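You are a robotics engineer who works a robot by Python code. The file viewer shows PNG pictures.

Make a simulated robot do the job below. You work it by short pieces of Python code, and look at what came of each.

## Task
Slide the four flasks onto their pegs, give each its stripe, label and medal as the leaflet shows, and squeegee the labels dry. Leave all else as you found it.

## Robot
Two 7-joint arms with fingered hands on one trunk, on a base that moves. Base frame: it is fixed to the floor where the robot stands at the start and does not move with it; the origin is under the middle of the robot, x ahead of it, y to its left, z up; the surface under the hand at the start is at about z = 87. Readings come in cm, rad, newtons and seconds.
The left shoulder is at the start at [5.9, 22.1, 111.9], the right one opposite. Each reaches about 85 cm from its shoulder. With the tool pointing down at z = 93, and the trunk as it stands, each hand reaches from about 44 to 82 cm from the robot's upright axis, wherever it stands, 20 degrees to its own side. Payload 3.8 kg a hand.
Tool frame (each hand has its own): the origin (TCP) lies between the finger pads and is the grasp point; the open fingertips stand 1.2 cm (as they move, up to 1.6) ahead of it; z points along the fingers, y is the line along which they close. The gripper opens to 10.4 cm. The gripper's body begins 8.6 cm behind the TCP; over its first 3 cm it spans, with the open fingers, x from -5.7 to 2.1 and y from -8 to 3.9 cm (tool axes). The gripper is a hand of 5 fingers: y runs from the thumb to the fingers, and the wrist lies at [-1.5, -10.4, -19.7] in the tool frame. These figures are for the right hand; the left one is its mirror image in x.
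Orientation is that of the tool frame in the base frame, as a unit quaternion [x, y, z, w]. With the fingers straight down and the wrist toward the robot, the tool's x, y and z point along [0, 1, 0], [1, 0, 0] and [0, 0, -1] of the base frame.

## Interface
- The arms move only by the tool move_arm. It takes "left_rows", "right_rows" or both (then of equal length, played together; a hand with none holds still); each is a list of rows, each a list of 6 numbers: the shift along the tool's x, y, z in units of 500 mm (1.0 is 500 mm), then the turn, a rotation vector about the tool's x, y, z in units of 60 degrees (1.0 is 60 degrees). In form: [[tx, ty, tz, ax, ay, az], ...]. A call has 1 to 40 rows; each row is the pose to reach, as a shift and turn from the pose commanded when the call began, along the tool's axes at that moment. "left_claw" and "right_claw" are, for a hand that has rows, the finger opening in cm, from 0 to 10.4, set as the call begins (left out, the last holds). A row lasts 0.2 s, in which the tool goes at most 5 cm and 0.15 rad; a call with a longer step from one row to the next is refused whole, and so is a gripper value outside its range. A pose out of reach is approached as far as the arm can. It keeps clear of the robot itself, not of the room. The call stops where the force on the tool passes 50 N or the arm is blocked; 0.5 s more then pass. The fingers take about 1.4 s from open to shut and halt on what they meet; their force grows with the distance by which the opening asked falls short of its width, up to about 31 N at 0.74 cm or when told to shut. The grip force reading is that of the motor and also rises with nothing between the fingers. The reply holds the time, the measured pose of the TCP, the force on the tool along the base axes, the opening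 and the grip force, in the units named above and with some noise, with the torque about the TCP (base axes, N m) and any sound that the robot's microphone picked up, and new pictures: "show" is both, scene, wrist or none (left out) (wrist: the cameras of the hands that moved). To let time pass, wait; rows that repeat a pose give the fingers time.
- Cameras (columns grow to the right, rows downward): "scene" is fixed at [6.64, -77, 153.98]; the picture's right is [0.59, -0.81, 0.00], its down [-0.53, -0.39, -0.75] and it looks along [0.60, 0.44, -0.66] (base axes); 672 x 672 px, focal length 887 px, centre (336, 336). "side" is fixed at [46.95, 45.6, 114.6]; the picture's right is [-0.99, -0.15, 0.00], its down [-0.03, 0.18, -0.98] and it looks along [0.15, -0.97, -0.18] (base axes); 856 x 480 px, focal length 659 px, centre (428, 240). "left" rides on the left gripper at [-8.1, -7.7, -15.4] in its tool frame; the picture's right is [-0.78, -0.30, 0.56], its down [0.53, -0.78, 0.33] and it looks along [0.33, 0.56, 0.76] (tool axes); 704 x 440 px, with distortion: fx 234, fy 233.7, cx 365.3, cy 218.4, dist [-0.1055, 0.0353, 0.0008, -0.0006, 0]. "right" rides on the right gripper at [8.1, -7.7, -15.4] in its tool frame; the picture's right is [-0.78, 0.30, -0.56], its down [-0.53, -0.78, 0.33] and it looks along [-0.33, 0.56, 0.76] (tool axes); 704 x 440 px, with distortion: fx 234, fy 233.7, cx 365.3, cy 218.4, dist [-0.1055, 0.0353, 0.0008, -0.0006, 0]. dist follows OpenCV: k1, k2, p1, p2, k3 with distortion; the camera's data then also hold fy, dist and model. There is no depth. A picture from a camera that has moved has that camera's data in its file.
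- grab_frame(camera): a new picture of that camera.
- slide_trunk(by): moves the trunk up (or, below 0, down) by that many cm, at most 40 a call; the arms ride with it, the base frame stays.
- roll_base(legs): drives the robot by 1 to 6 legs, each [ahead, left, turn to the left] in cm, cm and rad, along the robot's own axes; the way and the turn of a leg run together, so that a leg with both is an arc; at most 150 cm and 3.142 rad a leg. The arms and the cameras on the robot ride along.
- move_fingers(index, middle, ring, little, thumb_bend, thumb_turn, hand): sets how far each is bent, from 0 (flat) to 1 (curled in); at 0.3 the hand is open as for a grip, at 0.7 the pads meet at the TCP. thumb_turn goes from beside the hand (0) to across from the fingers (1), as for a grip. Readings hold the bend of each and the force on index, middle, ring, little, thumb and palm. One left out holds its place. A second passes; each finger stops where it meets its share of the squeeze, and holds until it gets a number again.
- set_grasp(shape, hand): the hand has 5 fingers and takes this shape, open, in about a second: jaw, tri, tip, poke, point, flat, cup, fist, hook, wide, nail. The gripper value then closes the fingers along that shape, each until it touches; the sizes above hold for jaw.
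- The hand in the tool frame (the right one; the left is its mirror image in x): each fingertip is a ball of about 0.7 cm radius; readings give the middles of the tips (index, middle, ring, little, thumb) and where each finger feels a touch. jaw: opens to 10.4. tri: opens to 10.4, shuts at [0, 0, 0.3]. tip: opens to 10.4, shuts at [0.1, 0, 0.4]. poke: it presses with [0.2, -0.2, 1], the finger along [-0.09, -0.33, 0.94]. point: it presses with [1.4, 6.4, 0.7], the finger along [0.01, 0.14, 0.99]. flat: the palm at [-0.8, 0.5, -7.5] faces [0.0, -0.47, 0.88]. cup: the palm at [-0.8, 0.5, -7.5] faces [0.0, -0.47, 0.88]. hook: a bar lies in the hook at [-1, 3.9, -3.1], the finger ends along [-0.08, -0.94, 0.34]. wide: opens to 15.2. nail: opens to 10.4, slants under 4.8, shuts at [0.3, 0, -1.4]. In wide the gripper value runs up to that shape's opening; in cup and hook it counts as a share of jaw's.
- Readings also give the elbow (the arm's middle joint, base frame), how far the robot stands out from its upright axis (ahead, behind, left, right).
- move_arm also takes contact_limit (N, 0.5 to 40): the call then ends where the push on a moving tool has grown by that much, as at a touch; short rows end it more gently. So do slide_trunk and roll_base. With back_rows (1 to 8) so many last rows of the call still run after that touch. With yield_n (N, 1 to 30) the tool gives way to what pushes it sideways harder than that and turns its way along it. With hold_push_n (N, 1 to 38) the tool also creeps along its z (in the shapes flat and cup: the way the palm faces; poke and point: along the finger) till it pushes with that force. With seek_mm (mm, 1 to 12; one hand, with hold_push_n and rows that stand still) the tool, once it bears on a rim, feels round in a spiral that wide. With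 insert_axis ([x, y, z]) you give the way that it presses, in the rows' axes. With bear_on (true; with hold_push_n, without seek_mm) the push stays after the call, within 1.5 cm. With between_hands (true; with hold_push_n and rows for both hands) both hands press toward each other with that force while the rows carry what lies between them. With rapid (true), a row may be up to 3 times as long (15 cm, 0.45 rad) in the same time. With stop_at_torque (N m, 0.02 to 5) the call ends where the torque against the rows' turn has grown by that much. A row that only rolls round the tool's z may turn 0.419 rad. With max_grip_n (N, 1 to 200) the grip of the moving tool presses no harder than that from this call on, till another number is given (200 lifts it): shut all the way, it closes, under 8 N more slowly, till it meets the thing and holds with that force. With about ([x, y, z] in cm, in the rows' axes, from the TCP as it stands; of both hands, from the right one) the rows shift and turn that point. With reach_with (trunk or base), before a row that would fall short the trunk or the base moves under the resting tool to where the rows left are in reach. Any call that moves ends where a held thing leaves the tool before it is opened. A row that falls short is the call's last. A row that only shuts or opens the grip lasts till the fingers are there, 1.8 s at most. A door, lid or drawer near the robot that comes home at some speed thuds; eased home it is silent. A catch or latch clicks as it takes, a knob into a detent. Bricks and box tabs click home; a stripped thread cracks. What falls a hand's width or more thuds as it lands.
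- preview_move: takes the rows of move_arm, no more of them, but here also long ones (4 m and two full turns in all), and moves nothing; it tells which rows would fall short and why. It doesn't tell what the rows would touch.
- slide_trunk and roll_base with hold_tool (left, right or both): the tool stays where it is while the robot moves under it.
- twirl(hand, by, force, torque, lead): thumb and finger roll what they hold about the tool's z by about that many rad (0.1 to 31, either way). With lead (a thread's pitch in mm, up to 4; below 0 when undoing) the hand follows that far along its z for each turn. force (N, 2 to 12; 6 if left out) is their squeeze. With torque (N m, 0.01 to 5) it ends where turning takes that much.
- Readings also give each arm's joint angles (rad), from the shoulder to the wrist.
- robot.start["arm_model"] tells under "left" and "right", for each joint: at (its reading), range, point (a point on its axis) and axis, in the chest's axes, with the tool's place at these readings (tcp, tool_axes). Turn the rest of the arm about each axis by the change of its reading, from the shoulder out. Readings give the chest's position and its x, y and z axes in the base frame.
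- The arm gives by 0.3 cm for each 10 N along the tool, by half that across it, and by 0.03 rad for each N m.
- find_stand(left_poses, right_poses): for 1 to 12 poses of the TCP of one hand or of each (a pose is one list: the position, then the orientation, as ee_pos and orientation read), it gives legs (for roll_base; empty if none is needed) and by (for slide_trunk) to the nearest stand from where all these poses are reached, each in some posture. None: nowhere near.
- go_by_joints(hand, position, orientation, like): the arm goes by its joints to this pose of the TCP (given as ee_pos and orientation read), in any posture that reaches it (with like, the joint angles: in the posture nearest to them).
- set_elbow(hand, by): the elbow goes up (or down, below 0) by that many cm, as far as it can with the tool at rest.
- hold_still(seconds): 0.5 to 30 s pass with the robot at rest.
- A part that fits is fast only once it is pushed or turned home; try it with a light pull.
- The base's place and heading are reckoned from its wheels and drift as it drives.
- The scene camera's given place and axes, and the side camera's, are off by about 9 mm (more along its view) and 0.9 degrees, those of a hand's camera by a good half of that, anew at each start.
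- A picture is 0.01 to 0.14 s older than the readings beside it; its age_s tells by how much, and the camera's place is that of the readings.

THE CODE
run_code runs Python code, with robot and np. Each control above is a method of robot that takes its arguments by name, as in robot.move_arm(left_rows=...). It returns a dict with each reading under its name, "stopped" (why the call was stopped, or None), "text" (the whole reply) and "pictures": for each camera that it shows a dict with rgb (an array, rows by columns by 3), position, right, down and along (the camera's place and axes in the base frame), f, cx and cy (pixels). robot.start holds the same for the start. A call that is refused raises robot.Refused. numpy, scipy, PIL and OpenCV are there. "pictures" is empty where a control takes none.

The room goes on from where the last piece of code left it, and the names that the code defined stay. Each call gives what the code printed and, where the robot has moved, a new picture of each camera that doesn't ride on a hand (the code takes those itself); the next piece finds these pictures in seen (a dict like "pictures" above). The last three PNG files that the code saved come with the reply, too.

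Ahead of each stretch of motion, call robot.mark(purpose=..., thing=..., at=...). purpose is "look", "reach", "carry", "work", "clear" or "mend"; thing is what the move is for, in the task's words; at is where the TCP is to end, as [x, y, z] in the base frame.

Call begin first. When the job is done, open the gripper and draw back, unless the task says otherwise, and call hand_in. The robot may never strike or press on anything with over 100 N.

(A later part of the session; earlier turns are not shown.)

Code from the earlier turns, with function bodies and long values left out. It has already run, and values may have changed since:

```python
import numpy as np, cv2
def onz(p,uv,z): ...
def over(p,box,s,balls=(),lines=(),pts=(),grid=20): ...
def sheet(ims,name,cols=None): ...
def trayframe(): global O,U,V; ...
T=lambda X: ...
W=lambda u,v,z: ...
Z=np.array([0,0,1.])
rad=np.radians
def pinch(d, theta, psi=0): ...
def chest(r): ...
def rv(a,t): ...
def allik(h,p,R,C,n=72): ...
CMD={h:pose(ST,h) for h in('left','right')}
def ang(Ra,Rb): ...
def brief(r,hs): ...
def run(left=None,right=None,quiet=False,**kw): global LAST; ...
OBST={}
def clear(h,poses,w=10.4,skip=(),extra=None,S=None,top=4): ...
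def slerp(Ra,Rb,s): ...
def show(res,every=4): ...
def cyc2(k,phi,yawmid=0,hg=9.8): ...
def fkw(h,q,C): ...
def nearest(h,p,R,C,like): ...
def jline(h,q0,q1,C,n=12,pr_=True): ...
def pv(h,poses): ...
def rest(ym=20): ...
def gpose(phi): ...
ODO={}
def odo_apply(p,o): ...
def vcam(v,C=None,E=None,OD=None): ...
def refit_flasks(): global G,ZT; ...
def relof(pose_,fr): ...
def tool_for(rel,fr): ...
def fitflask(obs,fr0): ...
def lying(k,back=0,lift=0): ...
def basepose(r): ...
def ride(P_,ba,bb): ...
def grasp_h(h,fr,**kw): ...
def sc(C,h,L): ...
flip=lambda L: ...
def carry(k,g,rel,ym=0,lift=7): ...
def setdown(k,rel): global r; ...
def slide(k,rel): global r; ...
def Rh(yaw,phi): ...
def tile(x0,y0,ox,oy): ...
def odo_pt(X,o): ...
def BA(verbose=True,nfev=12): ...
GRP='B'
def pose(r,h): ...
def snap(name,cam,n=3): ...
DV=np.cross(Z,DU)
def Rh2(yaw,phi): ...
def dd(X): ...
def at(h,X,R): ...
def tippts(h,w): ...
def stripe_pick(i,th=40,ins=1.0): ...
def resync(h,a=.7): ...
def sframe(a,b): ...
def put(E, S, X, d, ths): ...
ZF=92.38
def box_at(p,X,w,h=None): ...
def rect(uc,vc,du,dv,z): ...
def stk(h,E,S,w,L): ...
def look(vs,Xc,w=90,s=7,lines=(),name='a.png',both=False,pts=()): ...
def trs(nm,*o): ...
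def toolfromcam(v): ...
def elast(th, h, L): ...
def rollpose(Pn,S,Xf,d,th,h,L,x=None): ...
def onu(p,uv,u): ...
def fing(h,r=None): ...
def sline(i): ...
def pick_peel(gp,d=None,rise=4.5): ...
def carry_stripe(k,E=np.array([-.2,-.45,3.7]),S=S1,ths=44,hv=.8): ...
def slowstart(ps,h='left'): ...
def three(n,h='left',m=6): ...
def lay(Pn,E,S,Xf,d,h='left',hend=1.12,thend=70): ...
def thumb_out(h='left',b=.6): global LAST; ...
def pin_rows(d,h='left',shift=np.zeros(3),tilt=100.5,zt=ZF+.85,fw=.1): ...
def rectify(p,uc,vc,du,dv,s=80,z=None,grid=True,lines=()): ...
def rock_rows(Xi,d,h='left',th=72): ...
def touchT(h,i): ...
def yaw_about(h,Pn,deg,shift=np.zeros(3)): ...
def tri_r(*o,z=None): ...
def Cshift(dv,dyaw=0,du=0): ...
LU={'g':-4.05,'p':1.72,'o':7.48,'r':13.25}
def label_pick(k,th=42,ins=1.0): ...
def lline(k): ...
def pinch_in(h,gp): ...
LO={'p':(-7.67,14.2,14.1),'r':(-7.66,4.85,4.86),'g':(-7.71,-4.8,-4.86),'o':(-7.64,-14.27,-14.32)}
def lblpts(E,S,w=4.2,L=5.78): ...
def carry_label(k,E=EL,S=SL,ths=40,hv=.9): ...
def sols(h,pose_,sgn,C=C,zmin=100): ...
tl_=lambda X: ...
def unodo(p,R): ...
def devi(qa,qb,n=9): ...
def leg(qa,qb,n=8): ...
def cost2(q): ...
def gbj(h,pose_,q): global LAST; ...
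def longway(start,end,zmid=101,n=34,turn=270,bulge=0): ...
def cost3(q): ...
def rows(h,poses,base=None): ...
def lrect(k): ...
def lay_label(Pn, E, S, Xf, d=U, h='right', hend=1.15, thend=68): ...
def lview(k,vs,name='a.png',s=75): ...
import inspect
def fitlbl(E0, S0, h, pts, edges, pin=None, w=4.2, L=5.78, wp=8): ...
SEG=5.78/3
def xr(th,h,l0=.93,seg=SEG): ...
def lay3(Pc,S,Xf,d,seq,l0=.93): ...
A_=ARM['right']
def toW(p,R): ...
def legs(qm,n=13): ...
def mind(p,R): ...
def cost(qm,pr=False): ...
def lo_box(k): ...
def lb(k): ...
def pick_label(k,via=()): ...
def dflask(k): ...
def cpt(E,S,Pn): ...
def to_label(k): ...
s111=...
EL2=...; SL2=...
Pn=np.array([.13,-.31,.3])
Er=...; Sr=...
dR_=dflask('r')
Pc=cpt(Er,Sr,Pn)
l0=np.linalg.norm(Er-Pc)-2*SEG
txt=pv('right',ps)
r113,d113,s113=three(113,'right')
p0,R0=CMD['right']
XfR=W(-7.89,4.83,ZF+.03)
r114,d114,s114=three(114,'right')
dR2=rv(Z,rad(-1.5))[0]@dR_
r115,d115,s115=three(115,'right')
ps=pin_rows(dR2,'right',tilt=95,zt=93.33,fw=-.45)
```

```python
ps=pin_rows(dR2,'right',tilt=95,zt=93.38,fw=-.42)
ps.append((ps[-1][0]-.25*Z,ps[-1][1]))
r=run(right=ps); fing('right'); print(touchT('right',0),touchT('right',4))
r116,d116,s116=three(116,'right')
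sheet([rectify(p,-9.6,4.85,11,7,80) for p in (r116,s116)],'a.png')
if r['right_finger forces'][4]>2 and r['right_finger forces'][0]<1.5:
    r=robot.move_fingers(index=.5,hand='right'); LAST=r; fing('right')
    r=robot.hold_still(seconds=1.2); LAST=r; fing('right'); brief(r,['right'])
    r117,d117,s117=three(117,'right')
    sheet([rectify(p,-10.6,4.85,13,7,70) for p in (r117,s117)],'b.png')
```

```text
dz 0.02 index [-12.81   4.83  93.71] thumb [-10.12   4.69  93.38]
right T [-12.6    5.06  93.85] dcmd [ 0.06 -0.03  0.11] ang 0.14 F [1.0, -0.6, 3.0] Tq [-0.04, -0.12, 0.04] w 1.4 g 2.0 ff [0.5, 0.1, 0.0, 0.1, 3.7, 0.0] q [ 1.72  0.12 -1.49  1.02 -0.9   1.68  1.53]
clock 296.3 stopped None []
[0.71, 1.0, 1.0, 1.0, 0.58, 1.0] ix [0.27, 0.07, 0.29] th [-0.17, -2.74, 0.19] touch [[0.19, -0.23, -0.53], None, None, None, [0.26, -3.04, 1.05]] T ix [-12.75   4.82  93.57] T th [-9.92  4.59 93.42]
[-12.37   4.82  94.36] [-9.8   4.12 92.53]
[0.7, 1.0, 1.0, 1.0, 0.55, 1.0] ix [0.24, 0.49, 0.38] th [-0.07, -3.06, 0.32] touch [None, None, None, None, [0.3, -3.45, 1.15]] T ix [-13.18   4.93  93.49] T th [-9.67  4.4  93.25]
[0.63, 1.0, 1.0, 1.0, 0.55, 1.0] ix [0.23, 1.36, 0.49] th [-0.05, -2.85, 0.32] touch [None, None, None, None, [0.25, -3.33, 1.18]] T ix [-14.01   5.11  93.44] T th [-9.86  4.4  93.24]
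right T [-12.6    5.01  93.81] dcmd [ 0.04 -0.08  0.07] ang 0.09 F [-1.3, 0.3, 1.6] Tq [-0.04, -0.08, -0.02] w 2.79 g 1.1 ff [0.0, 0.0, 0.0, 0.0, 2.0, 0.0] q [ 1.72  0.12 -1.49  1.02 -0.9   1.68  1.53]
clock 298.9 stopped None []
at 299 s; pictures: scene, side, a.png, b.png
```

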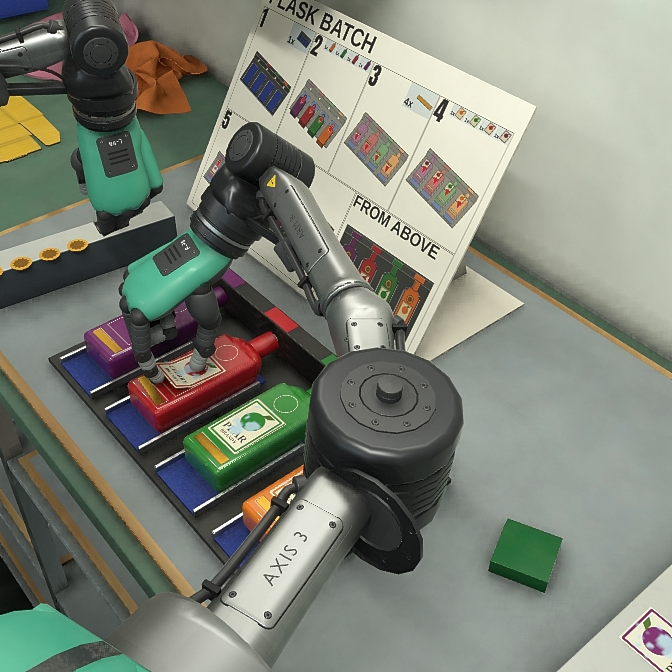

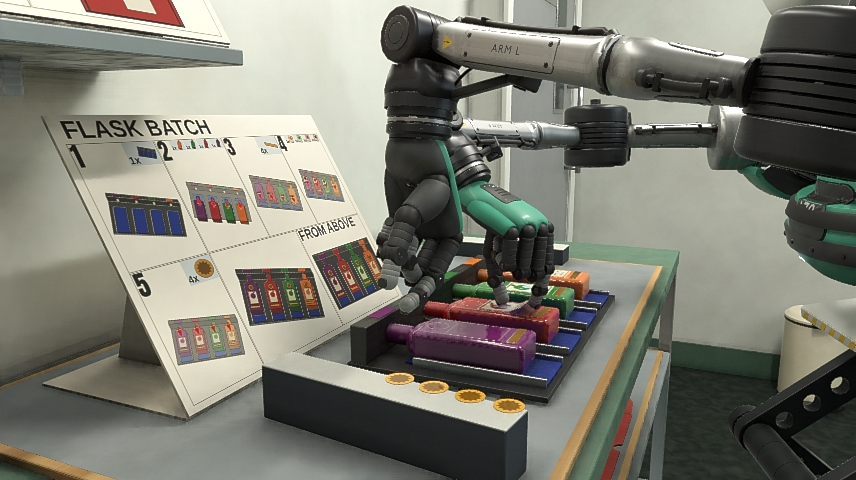

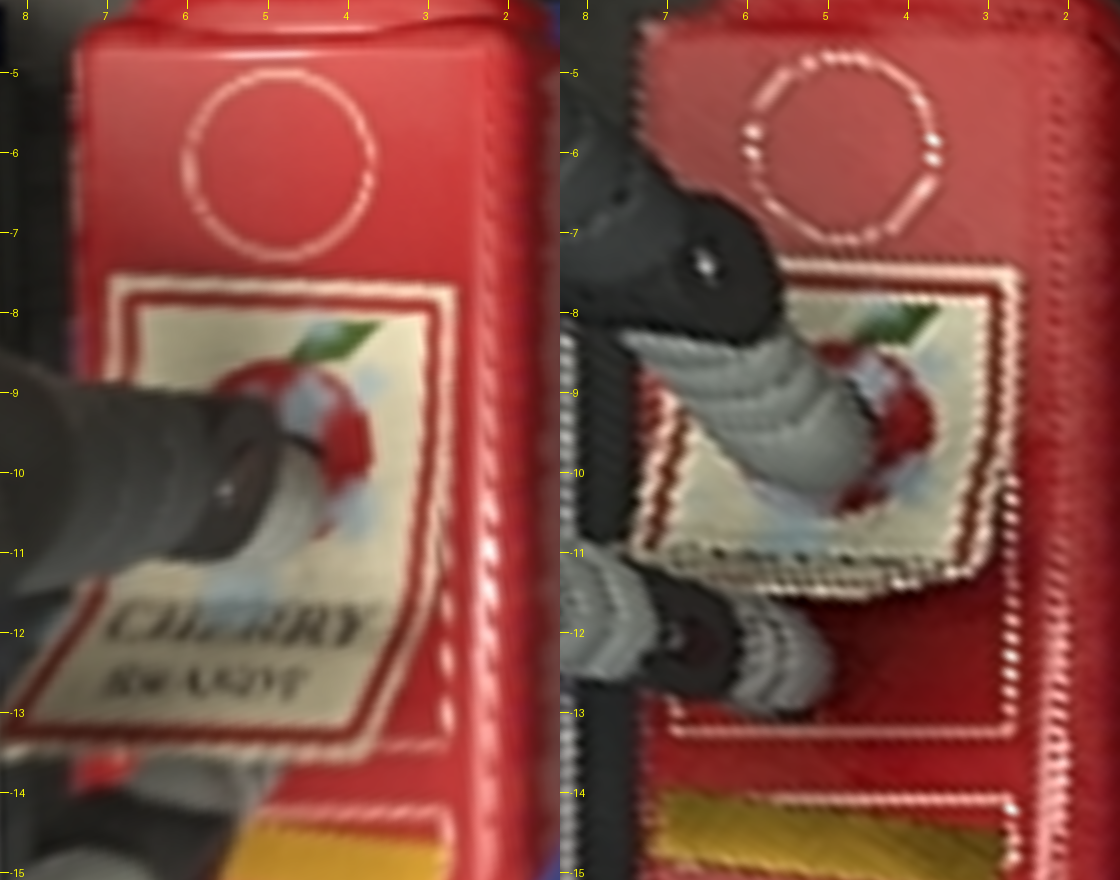

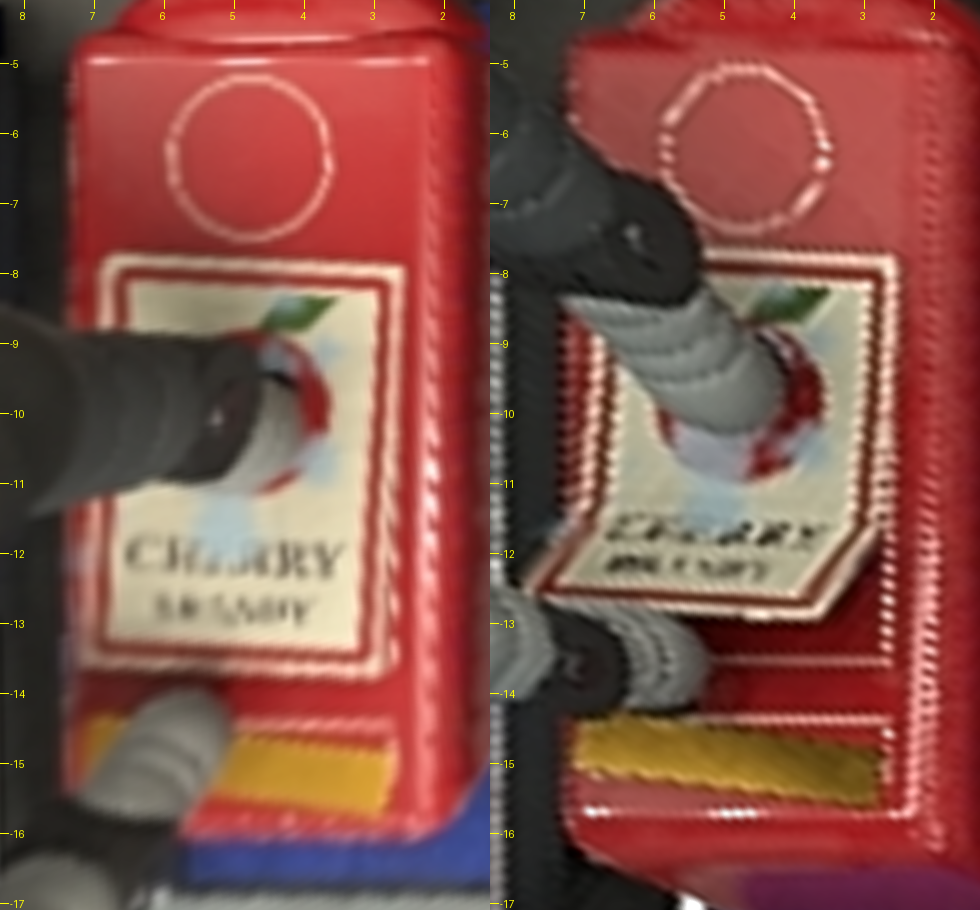

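```python
C=chest(LAST); print(C[0],LAST['robot x, y, heading'],LAST['stands out'])
for dv in (0,4,8,12):
  C2=(C[0]+dv*V,C[1])
  print(dv,[ (th,(sols('right',unodo(W(-12.4,LO['p'][1]+.2,94),pinch(U,th)),1,C2) or [None])[0]) for th in (45,60,72,85,95)],'pick',(sols('right',unodo(*label_pick('p')),1,C2) or [None])[0])
for th in (45,60,72,85,95):
    qs,es,d=allik('right',*unodo(W(-12.4,LO['p'][1]+.2,94),pinch(U,th)),C,120); print(th,round(d,1),A_.d4, sols('right',unodo(W(-12.4,LO['p'][1]+.2,94),pinch(U,th)),1,C))
print(T(np.array([*LAST['robot x, y, heading'][:2],0])))
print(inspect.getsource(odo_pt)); print(ODO,GRP); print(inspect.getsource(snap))
```

```text
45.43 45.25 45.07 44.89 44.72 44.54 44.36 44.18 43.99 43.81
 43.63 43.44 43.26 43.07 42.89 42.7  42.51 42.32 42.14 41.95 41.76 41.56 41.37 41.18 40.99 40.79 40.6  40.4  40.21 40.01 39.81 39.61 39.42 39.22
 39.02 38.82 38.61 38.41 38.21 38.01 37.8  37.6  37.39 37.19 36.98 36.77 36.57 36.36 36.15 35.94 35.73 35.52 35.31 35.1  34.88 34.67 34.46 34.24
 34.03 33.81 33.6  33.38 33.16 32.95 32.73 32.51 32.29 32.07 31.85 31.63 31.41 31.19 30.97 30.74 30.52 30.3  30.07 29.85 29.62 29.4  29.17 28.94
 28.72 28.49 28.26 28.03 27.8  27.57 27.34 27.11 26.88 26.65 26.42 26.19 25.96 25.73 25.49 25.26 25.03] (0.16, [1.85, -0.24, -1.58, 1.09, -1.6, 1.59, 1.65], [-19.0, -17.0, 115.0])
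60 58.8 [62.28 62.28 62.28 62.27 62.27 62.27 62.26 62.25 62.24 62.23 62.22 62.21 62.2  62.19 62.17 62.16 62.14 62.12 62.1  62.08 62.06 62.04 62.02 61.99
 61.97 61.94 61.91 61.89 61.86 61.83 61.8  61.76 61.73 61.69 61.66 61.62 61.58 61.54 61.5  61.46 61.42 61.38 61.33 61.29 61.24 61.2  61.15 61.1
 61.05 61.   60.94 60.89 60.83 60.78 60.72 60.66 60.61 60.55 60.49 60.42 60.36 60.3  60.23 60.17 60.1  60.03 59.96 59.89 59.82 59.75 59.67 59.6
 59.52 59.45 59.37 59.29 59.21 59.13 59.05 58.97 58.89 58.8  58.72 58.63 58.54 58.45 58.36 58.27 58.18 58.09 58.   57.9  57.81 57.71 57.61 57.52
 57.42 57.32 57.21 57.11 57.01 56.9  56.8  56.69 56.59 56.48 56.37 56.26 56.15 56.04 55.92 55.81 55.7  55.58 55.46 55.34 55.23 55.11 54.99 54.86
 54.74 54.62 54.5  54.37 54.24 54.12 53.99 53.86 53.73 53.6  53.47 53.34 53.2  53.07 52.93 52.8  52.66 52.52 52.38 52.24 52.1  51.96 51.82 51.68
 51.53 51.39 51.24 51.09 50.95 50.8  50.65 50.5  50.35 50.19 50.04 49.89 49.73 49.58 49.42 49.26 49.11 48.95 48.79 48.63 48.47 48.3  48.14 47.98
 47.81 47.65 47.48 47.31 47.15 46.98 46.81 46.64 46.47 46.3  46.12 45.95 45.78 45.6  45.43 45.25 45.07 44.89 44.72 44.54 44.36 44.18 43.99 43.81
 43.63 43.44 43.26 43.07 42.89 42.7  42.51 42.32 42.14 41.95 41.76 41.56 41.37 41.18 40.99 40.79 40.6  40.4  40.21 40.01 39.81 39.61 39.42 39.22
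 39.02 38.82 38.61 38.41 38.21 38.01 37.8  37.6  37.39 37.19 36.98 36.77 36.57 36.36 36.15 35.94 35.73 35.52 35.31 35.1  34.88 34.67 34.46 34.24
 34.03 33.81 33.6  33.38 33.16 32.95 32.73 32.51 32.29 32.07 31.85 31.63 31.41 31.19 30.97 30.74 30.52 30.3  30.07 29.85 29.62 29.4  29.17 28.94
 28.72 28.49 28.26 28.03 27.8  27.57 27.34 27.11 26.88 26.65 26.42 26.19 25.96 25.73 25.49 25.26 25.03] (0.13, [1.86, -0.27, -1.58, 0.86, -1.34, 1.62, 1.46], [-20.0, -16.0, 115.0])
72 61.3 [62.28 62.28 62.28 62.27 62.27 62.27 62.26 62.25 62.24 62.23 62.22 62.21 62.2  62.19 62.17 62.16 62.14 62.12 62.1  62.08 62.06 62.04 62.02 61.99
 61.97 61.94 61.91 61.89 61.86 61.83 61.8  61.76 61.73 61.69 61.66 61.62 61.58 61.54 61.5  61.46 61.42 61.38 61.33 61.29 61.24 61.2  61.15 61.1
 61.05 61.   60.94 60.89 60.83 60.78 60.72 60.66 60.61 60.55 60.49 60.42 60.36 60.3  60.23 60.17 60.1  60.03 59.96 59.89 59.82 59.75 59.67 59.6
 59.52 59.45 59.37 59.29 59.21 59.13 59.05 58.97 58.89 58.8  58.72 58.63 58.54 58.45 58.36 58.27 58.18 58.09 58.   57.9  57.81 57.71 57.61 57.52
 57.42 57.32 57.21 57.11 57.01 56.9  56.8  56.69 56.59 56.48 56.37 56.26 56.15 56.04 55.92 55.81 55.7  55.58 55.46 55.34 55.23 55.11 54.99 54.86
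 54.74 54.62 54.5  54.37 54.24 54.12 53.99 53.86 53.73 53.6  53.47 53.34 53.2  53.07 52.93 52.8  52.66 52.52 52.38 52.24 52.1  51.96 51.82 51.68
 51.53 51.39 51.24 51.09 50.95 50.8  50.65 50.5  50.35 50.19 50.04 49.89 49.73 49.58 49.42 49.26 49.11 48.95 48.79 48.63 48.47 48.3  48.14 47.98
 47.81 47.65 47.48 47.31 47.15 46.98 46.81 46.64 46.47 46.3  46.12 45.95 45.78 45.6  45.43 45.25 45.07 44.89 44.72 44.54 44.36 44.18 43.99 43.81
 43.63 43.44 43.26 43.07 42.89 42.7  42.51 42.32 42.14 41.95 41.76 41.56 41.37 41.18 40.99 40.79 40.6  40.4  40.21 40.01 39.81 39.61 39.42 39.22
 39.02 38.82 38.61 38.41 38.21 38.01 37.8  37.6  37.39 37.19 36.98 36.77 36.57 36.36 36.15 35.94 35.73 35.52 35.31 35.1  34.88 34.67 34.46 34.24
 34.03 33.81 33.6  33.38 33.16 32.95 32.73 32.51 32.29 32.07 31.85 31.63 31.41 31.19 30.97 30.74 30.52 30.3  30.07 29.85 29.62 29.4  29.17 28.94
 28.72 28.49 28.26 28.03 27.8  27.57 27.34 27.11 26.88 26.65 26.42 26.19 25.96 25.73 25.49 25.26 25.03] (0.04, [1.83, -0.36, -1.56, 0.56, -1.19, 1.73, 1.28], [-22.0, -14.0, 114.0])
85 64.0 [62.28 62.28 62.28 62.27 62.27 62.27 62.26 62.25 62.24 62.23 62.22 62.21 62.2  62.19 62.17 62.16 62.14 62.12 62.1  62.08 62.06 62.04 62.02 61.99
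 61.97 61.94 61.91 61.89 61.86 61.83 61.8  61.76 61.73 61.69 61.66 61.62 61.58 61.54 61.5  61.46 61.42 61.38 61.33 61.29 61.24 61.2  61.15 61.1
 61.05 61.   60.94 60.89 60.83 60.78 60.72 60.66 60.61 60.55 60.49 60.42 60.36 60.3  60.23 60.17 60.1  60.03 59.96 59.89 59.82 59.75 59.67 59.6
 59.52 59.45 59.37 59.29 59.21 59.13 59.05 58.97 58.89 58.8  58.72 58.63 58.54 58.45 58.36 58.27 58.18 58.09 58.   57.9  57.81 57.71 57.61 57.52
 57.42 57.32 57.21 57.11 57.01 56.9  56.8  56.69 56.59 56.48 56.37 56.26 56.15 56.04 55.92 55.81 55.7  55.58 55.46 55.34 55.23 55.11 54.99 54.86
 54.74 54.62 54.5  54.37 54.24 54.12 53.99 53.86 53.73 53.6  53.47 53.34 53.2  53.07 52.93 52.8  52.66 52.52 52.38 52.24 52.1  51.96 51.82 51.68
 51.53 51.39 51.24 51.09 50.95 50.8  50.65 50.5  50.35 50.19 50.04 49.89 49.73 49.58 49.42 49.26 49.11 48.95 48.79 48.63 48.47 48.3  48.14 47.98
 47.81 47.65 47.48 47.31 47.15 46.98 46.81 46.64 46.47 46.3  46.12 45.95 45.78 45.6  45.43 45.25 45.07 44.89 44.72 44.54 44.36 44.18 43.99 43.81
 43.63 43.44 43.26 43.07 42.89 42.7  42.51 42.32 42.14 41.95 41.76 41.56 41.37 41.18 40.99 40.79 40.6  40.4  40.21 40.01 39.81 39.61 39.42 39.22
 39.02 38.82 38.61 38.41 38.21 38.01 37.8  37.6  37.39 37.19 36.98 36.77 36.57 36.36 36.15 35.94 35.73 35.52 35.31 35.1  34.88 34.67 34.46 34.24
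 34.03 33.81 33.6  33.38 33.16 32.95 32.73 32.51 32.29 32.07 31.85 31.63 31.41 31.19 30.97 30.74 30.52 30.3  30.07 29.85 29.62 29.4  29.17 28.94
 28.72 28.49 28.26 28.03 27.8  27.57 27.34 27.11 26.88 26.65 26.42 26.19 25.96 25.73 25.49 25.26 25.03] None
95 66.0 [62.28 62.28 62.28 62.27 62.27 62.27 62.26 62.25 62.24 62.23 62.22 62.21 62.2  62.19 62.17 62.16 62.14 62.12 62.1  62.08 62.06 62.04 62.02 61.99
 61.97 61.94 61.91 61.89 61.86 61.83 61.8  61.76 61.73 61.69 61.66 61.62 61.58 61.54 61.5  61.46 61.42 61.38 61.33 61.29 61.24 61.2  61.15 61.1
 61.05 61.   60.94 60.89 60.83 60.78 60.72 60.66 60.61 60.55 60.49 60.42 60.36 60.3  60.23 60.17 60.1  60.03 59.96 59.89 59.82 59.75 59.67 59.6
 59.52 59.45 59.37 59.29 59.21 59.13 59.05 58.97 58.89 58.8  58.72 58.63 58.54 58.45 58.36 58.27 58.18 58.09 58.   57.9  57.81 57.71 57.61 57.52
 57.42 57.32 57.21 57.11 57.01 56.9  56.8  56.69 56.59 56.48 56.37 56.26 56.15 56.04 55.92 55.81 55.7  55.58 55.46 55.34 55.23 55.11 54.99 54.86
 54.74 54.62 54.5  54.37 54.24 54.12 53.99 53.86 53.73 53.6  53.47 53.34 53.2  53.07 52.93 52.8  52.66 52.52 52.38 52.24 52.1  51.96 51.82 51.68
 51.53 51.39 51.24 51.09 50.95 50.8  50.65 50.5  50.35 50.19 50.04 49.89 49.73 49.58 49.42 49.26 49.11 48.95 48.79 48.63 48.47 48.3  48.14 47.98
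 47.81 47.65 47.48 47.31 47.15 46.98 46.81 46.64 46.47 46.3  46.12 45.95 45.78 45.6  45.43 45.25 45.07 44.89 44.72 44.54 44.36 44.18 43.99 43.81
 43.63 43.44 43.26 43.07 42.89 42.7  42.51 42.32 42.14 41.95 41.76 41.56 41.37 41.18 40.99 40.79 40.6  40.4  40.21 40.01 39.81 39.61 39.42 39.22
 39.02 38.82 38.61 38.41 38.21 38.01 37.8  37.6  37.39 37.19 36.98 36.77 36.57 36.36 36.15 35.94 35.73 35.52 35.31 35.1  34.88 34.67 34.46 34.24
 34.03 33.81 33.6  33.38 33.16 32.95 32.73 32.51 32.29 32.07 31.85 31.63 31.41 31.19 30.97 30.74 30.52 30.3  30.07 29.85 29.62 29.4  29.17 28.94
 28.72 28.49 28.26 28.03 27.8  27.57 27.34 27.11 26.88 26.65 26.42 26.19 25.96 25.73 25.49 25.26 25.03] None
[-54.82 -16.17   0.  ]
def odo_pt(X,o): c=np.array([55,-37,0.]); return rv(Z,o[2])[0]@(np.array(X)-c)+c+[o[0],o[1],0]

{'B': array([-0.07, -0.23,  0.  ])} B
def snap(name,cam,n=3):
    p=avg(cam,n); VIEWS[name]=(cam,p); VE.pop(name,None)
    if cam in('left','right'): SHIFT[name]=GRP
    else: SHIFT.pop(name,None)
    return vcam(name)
at 299 s; pictures: none, as the robot has not moved
```

```python
def mg(h,ps_,sg,C2):
    s=sols(h,unodo(*ps_),sg,C2); return None if s is None else s[0]
print(LAST['left_joint angles'],LAST['stands out'])
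sgl=np.sign(LAST['left_joint angles'][5])
for dv in (8,10,12,14):
  C2=(C[0]+dv*V,C[1])
  print(dv,'purple',[mg('right',(W(-12.4,LO['p'][1]+.2,94),pinch(U,th)),1,C2) for th in (45,72,85,95)],'pick',mg('right',label_pick('p'),1,C2),
    'sq',mg('right',(W(1.3,-29.2,89),pinch(rv(Z,rad(25))[0]@V,90)),1,C2),
    'L or',[mg('left',(W(-6,-15.5,93.5),pinch(V,th)),sgl,C2) for th in (44,70,100)],'L pu',[mg('left',(W(-6,13,93.5),pinch(V,th)),sgl,C2) for th in (44,100)],
    'L med',[mg('left',(W(u,29.5,93),pinch(DV,44)),sgl,C2) for u in (-9.4,-19.2)])
```

```text
[1.888, 0.679, -1.52, 1.382, 1.517, -1.763, -1.335] [64.2, 32.3, 45.0, 33.2]
8 purple [0.46, 0.44, 0.37, 0.22] pick 0.69 sq 0.44 L or [None, 0.05, 0.4] L pu [0.54, 0.64] L med [0.56, 0.52]
10 purple [0.52, 0.5, 0.43, 0.32] pick 0.68 sq 0.47 L or [None, None, 0.34] L pu [0.51, 0.67] L med [0.57, 0.5]
12 purple [0.58, 0.56, 0.48, 0.36] pick 0.68 sq 0.48 L or [None, None, 0.28] L pu [0.47, 0.69] L med [0.56, 0.5]
14 purple [0.64, 0.61, 0.49, 0.38] pick 0.68 sq 0.49 L or [None, None, 0.22] L pu [0.43, 0.71] L med [0.57, 0.49]
at 299 s; pictures: none, as the robot has not moved
```

```python
for dv in (0,5,6,7,8):
  C2=(C[0]+dv*V,C[1])
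  print(dv,'purple',[mg('right',(W(-12.6,LO['p'][1]+.2,94),pinch(U,th)),1,C2) for th in (45,72,85,95)])
  for yw in (0,-20,-40):
    d_=rv(Z,rad(yw))[0]@V
    print('    yaw',yw,[mg('left',(W(-6,-14.3,93.5)-d_*1.2,pinch(d_,th)),sgl,C2) for th in (44,55,70,100)])
print(T(W(0,0,0)+DV),T(W(0,0,0)+rv(Z,rad(-20))[0]@V))
```

```text
0 purple [0.16, 0.04, None, None]
    yaw 0 [None, 0.13, 0.32, 0.61]
    yaw -20 [0.07, 0.17, 0.29, 0.44]
    yaw -40 [0.17, 0.22, 0.25, 0.13]
5 purple [0.36, 0.33, 0.23, 0.01]
    yaw 0 [None, None, 0.16, 0.49]
    yaw -20 [None, None, 0.12, 0.31]
    yaw -40 [None, 0.04, 0.08, None]
6 purple [0.4, 0.37, 0.3, 0.09]
    yaw 0 [None, None, 0.13, 0.46]
    yaw -20 [None, None, 0.08, 0.28]
    yaw -40 [None, None, 0.04, None]
7 purple [0.43, 0.41, 0.34, 0.16]
    yaw 0 [None, None, 0.09, 0.43]
    yaw -20 [None, None, 0.05, 0.25]
    yaw -40 [None, None, 0.0, None]
8 purple [0.46, 0.45, 0.37, 0.23]
    yaw 0 [None, None, 0.05, 0.4]
    yaw -20 [None, None, 0.0, 0.22]
    yaw -40 [None, None, None, None]
[0.12 0.99 0.  ] [0.34 0.94 0.  ]
at 299 s; pictures: none, as the robot has not moved
```

```python
im=over(s111,(0,320,340,672),3); im.save('a.png')
print(OBST['table'],U,V)
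print(LAST['text'][-900:])
```

```text
(array([ 76.85, -10.64,  86.  ]), array([[ 0.97, -0.26,  0.  ],
       [ 0.26,  0.97, -0.  ],
       [ 0.  ,  0.  ,  1.  ]]), array([35.3, 92. ,  2. ])) [ 0.97 -0.26  0.  ] [ 0.26  0.97 -0.  ]
ght_ee_pos: [48.46, -28.72, 93.81]
right_orientation: [-0.509, 0.86, 0.036, -0.025]
right_wrist_force: [-1.3, 0.3, 1.6]
right_mean force: [0.07, -0.04, 3.68]
right_wrist_torque: [-0.04, -0.08, -0.02]
right_grip_width: 2.79
right_gripper_force: 1.1
right_shape: fingers
right_bend: [0.63, 1.0, 1.0, 1.0, 0.55, 1.0]
right_finger forces: [0.0, 0.0, 0.0, 0.0, 2.0, 0.0]
right_fingertips: [[0.23, 1.36, 0.49], [-0.8, -0.19, -5.88], [-2.43, -0.39, -6.43], [-3.55, -0.5, -7.17], [-0.05, -2.85, 0.32]]
right_touch: [-, -, -, -, [0.25, -3.33, 1.18]]
right_joint angles: [1.716, 0.115, -1.494, 1.023, -0.901, 1.681, 1.531]
right_elbow: [38.63, -58.25, 111.3]
trunk travel left (down, up): [-20.0, 25.7]
robot x, y, heading: [2.1, -38.4, 0.06]
stands out: [64.2, 32.3, 45.0, 33.2]
chest position: [4.07, -37.81, 112.42]
chest axes: [[0.983, 0.0608, -0.1734], [-0.0617, 0.9981, -0.0001], [0.173, 0.0108, 0.9849]]
at 299 s; pictures: a.png
```

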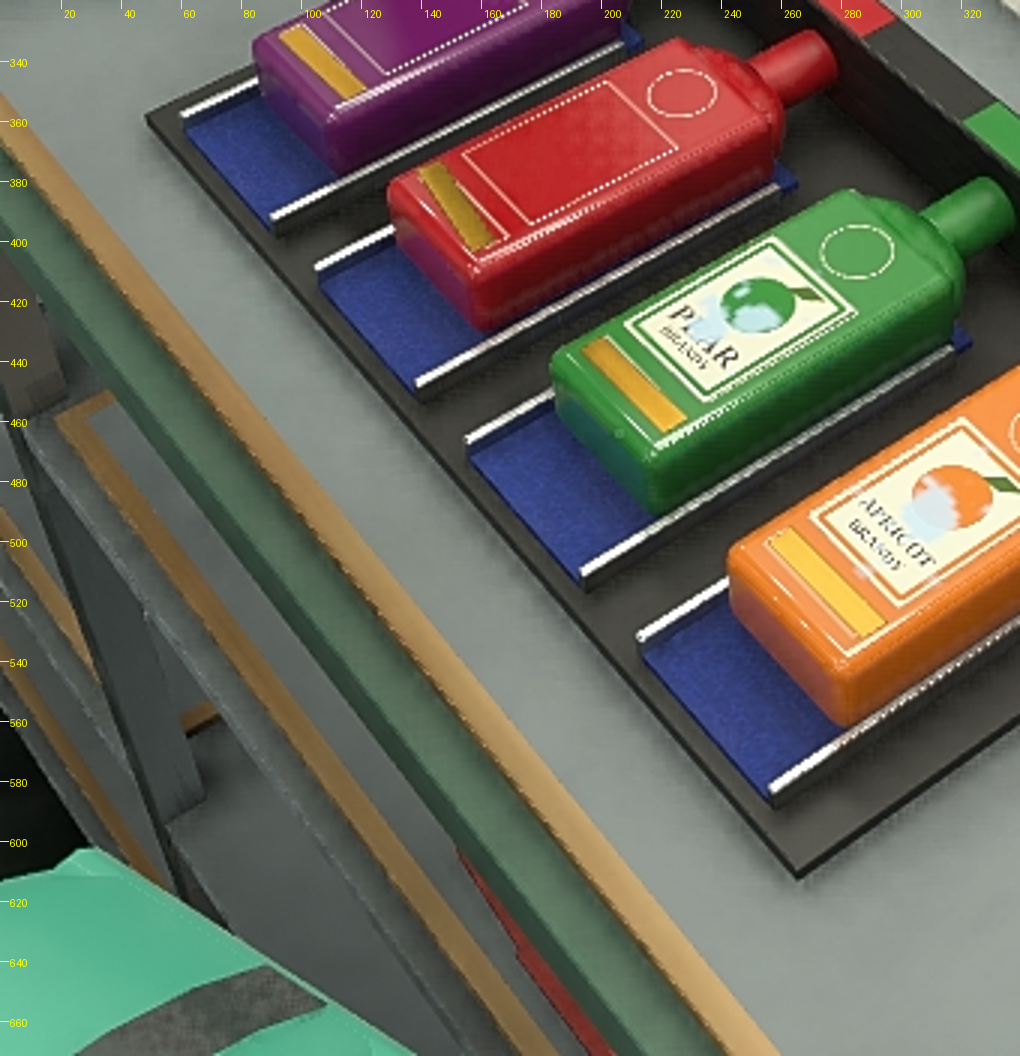

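```python
for uv in ((0,95),(400,600),(780,1056),(0,135),(725,1056)):
    X=onz(s111,np.array([uv[0]/3,320+uv[1]/3]),87.95); print(X.round(1),T(X).round(1))
```

```text
[43.8 -7.6 88. ] [-22.6  24.4  88. ]
[ 36.1 -35.2  88. ] [-22.9  -4.2  88. ]
[ 31.4 -53.5  88. ] [-22.6 -23.1  88. ]
[42.4 -9.3 88. ] [-23.5  22.4  88. ]
[ 30.5 -52.3  88. ] [-23.7 -22.2  88. ]
at 299 s; pictures: none, as the robot has not moved
```

```python
p0,R0=CMD['right']
robot.mark(purpose='work',thing='red flask: keep it home on its peg',at=(p0+.33*U).tolist())
r=run(right=[(p0+.15*U-.05*Z,R0),(p0+.33*U-.05*Z,R0),(p0+.33*U-.05*Z,R0)]); fing('right')
r118,d118,s118=three(118,'right')
sheet([rectify(p,-10.6,4.85,13,7,70) for p in (r118,s118)],'b.png')
```

```text
right T [-12.21   5.07  93.72] dcmd [ 0.11 -0.03  0.03] ang 0.21 F [0.6, 0.2, 1.5] Tq [-0.05, 0.0, 0.03] w 3.43 g 1.4 ff [0.0, 0.1, 0.0, 0.0, 2.5, 0.1] q [ 1.72  0.11 -1.49  1.   -0.9   1.69  1.52]
clock 300.0 stopped None []
[0.55, 1.0, 1.0, 1.0, 0.55, 1.0] ix [0.08, 2.44, 0.64] th [-0.17, -2.57, 0.29] touch [None, None, None, None, [0.33, -2.88, 1.24]] T ix [-14.65   5.58  93.29] T th [-9.71  4.63 93.21]
at 300 s; pictures: scene, side, b.png
```

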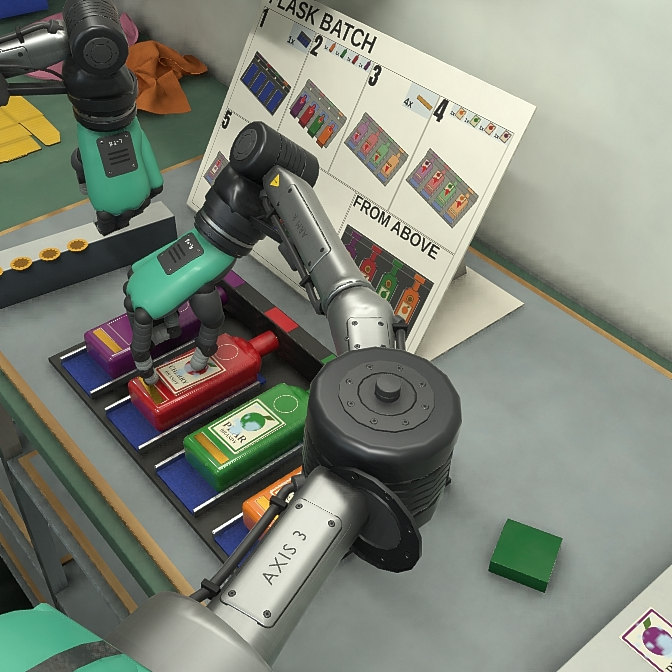

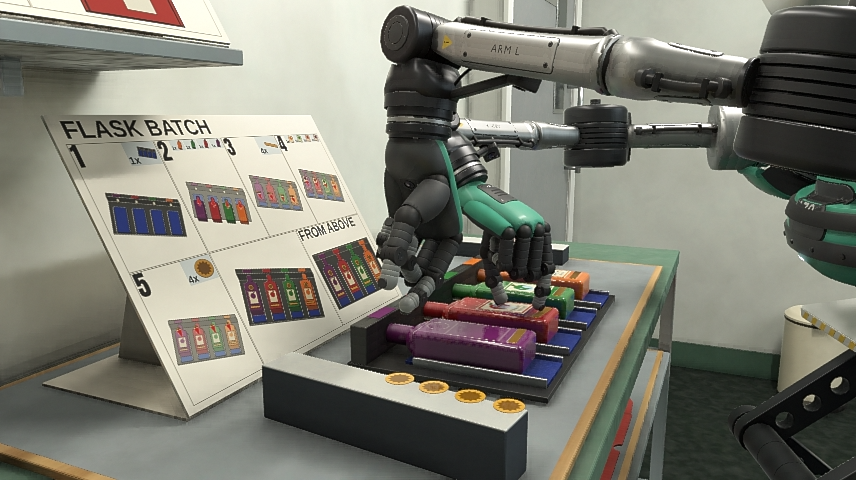

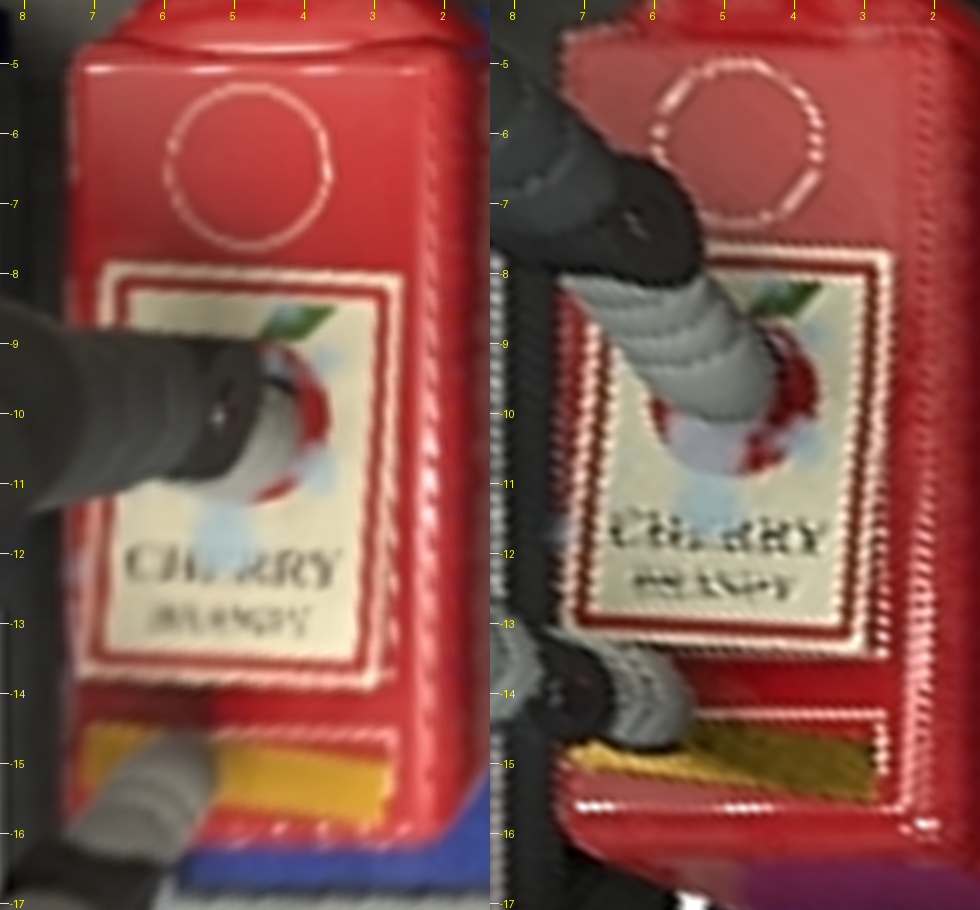

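```python
robot.mark(purpose='clear',thing='cherry label',at=(CMD['right'][0]+2*Z).tolist())
p0,R0=CMD['right']
run(right=[(p0+.25*U,R0),(p0+.3*U+.7*Z,R0),(p0+.2*U+2*Z,R0)],quiet=True)
gp,ps=to_label('p'); clear('right',ps,S=tippts('right',2.2)); txt=pv('right',ps+[gp]); print(txt)
if 'every row' in txt:
    robot.mark(purpose='reach',thing='plum label',at=gp[0].tolist())
    r=run(right=ps,right_claw=2.2); fing('right')
    r119,d119,s119=three(119,'right')
    fr_,fd,fs_=look([r119,d119,s119],W(LU['p'],-43.5,91.5),w=100,s=6,lines=[lb('p')])
    sheet([rectify(s119,-10,LO[k][1],13,7,66,lines=[lo_box(k)]) for k in 'prgo'],'b.png',4)
```

```text
clear right 20 rows [(1.26, 'table', 19, (0.0, 1.8, 0.4)), (1.43, 'lstand', 19, (0.0, -1.8, 0.3)), (3.65, 'fr', 0, (0.0, -1.8, 0.3)), (5.48, 'fo', 6, (0.0, 1.8, 0.4))]
every row is in reach
right T [  1.74 -46.18  91.75] dcmd [ 0.12 -0.03  0.18] ang 0.38 F [-0.2, -0.4, -0.2] Tq [-0.02, -0.02, -0.01] w 2.2 g 0.1 ff [0.1, 0.0, 0.0, 0.1, 0.0, 0.0] q [ 1.6   1.63 -1.42  1.66 -1.39  1.52 -1.22]
clock 305.6 stopped None []
[0.61, 0.93, 0.95, 0.96, 0.61, 1.0] ix [0.04, 1.86, 0.3] th [0.05, -1.87, 0.28] touch None T ix [  1.78 -47.21  90.17] T th [  1.79 -44.71  92.94]
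at 306 s; pictures: scene, side, a.png, b.png
```

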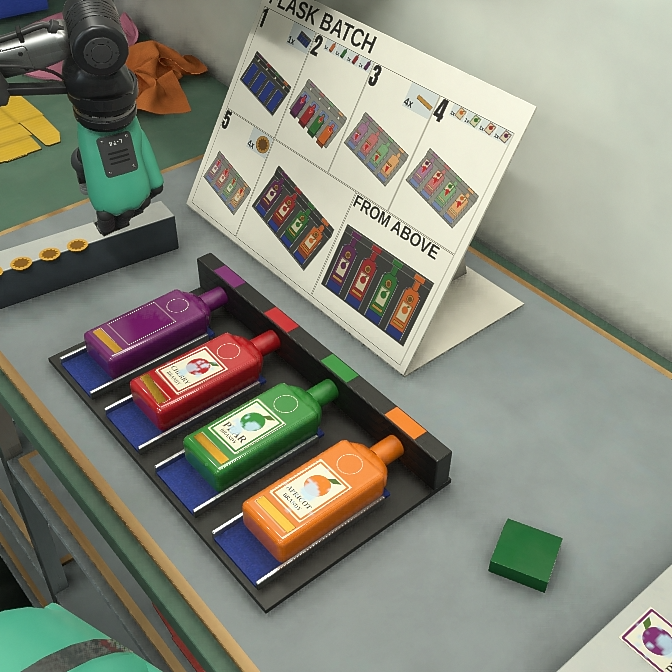

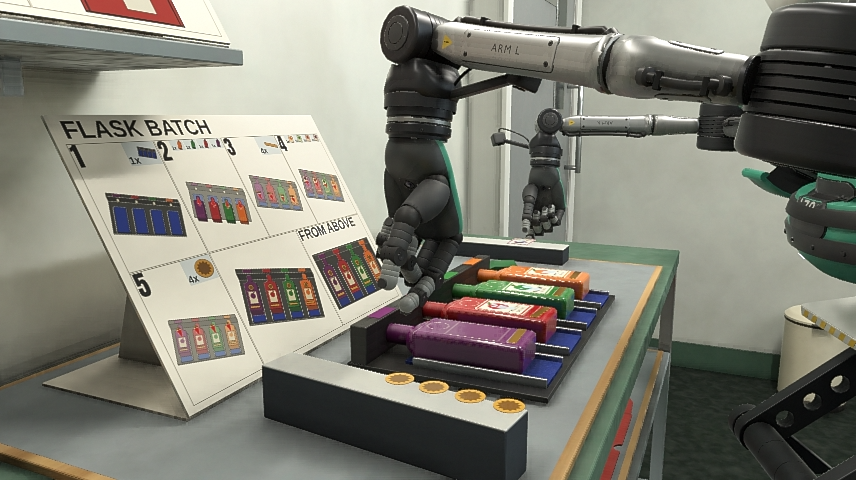

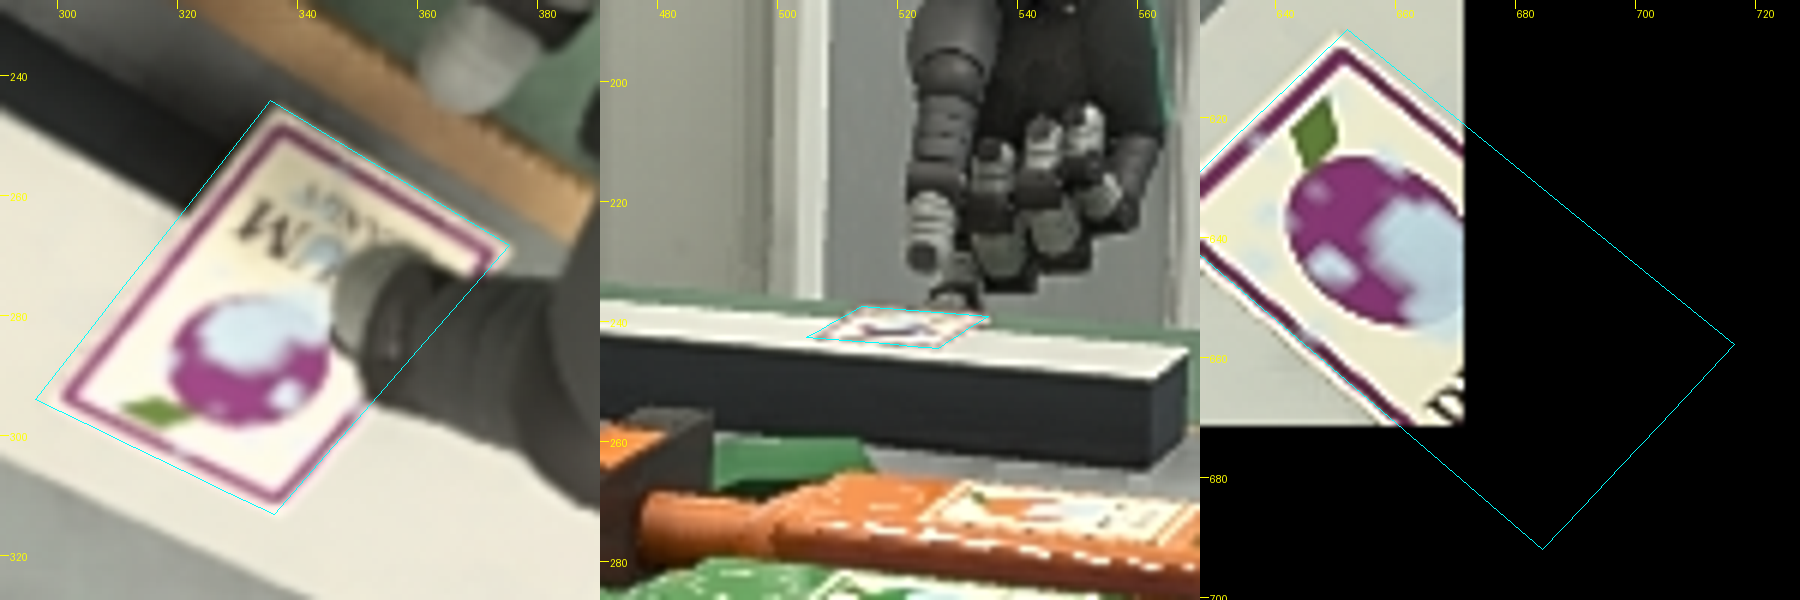

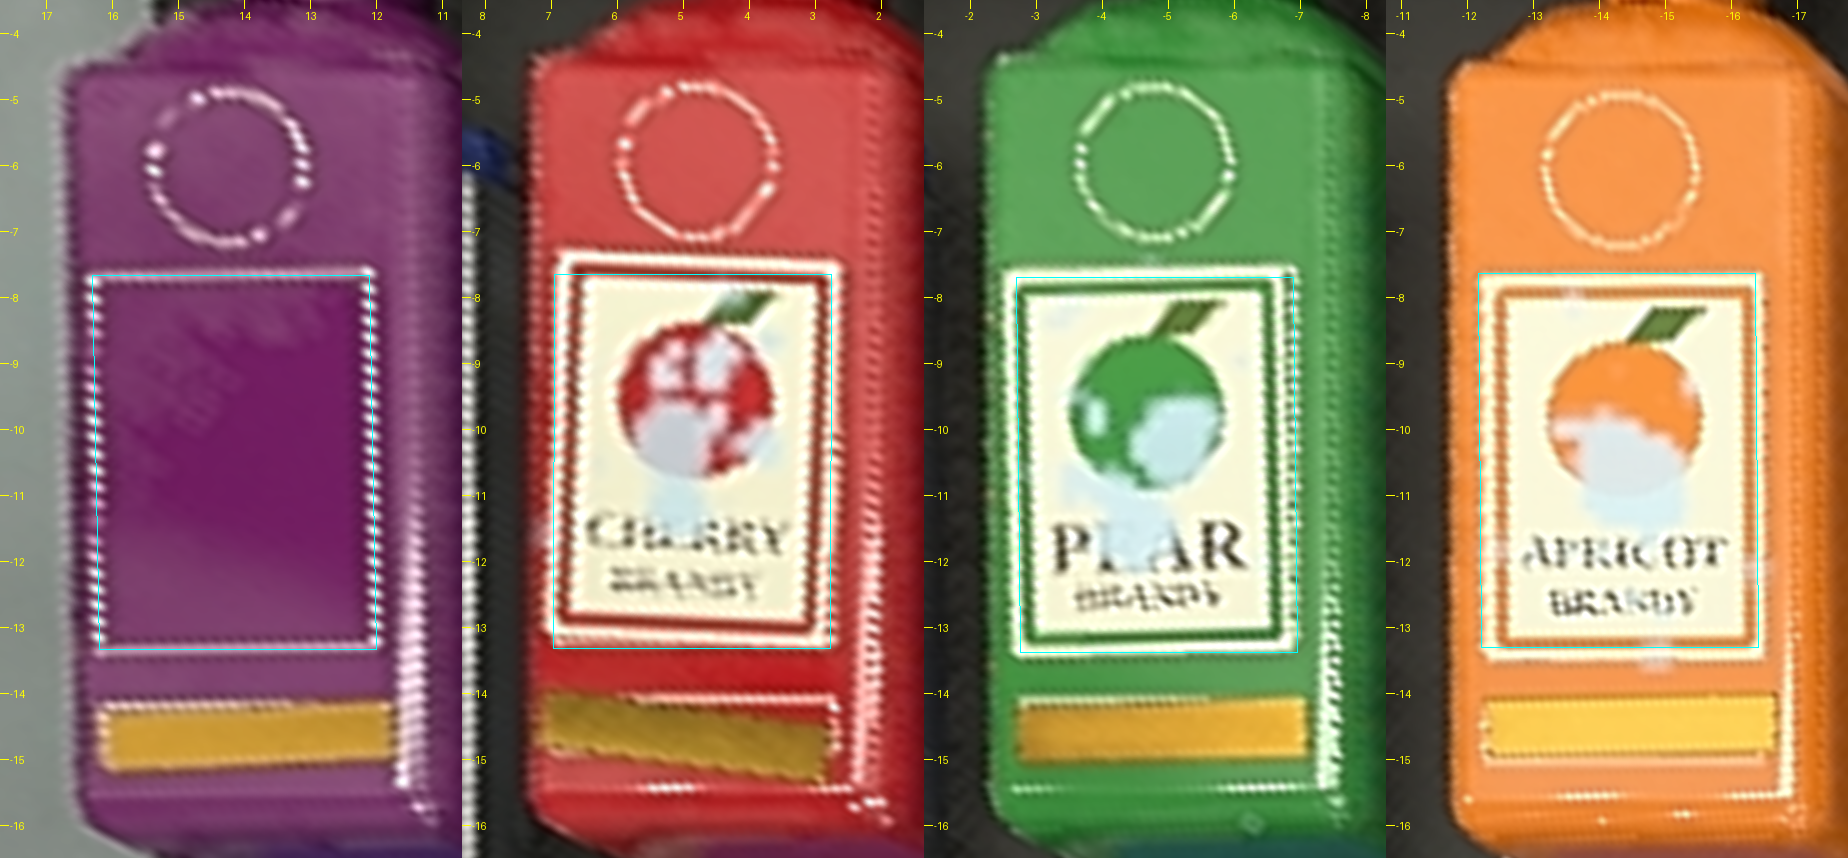

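```python
r=pinch_in('right',gp); brief(r,['right'])
def roll(ahead,left,turn=0):
    global LAST
    b0=np.array(LAST['robot x, y, heading']); r=robot.roll_base(legs=[[ahead,left,turn]]); LAST=r; b1=np.array(r['robot x, y, heading'])
    for h in ('left','right'):
        p,R=CMD[h]; c0=np.r_[b0[:2],0]; c1=np.r_[b1[:2],0]; Rz=rv(Z,turn)[0]; CMD[h]=(c1+Rz@(p-c0),Rz@R); resync(h,.5)
    print(b0,b1,r['stopped']); brief(r,['left','right']); return r
if r.get('right_touch') and r['right_touch'][0] is not None:
    p0,R0=CMD['right']
    peel=[(p0+.25*V+.8*Z,R0),(p0+.7*V+2*Z,R0),(p0+1.3*V+3.5*Z,R0),(p0+2.2*V+5.3*Z,R0),(p0+3.2*V+6.8*Z,R0),(p0+3.8*V+7.4*Z,R0)]
    robot.mark(purpose='carry',thing='plum label',at=W(-12.3,14.3,93.9).tolist())
    r=run(right=peel); fing('right')
    r120=snap('r120','right',4); d120=snap('d120','side',3)
    fr_,fd=look([r120,d120],pose(r,'right')[0]+2*V-1.5*Z,w=100,s=6,lines=[stk('right',EL2,SL2,4.2,5.78)])
```

```text
right T [  1.57 -44.98  91.44] dcmd [-0.07 -0.09  0.17] ang 0.38 F [0.0, 1.6, 1.2] Tq [0.02, -0.01, -0.01] w 0.0 g 5.4 ff [4.8, 0.0, 0.0, 0.0, 6.1, 0.0] q [ 1.59  1.62 -1.42  1.69 -1.39  1.5  -1.18]
clock 307.7 stopped None []
[0.7, 0.94, 0.96, 0.97, 0.68, 1.0] ix [0.2, 0.13, 0.31] th [-0.04, -1.03, 0.32] touch [[0.22, -0.37, 0.03], None, None, None, [0.05, -0.54, 0.4]] T ix [  1.77 -44.84  91.13] T th [  1.53 -44.05  91.99]
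right T [  1.57 -44.98  91.44] dcmd [-0.07 -0.09  0.17] ang 0.38 F [0.0, 1.6, 1.2] Tq [0.02, -0.01, -0.01] w 0.0 g 5.4 ff [4.8, 0.0, 0.0, 0.0, 6.1, 0.0] q [ 1.59  1.62 -1.42  1.69 -1.39  1.5  -1.18]
clock 307.7 stopped None []
right T [  1.64 -41.09  98.77] dcmd [ 0.02 -0.02  0.1 ] ang 0.41 F [0.7, 0.2, 0.0] Tq [0.02, 0.0, -0.01] w 0.0 g 6.0 ff [5.4, 0.0, 0.0, 0.0, 4.7, 0.0] q [ 1.67  1.55 -1.28  1.72 -1.38  1.7  -1.04]
clock 309.3 stopped None []
[0.7, 1.0, 1.0, 1.0, 0.69, 1.0] ix [0.31, 0.16, 0.33] th [0.0, -0.94, 0.28] touch [[0.19, -0.27, 0.27], None, None, None, [0.07, -0.3, 0.32]] T ix [  1.95 -40.95  98.43] T th [  1.64 -40.25  99.28]
at 309 s; pictures: scene, side, a.png
```

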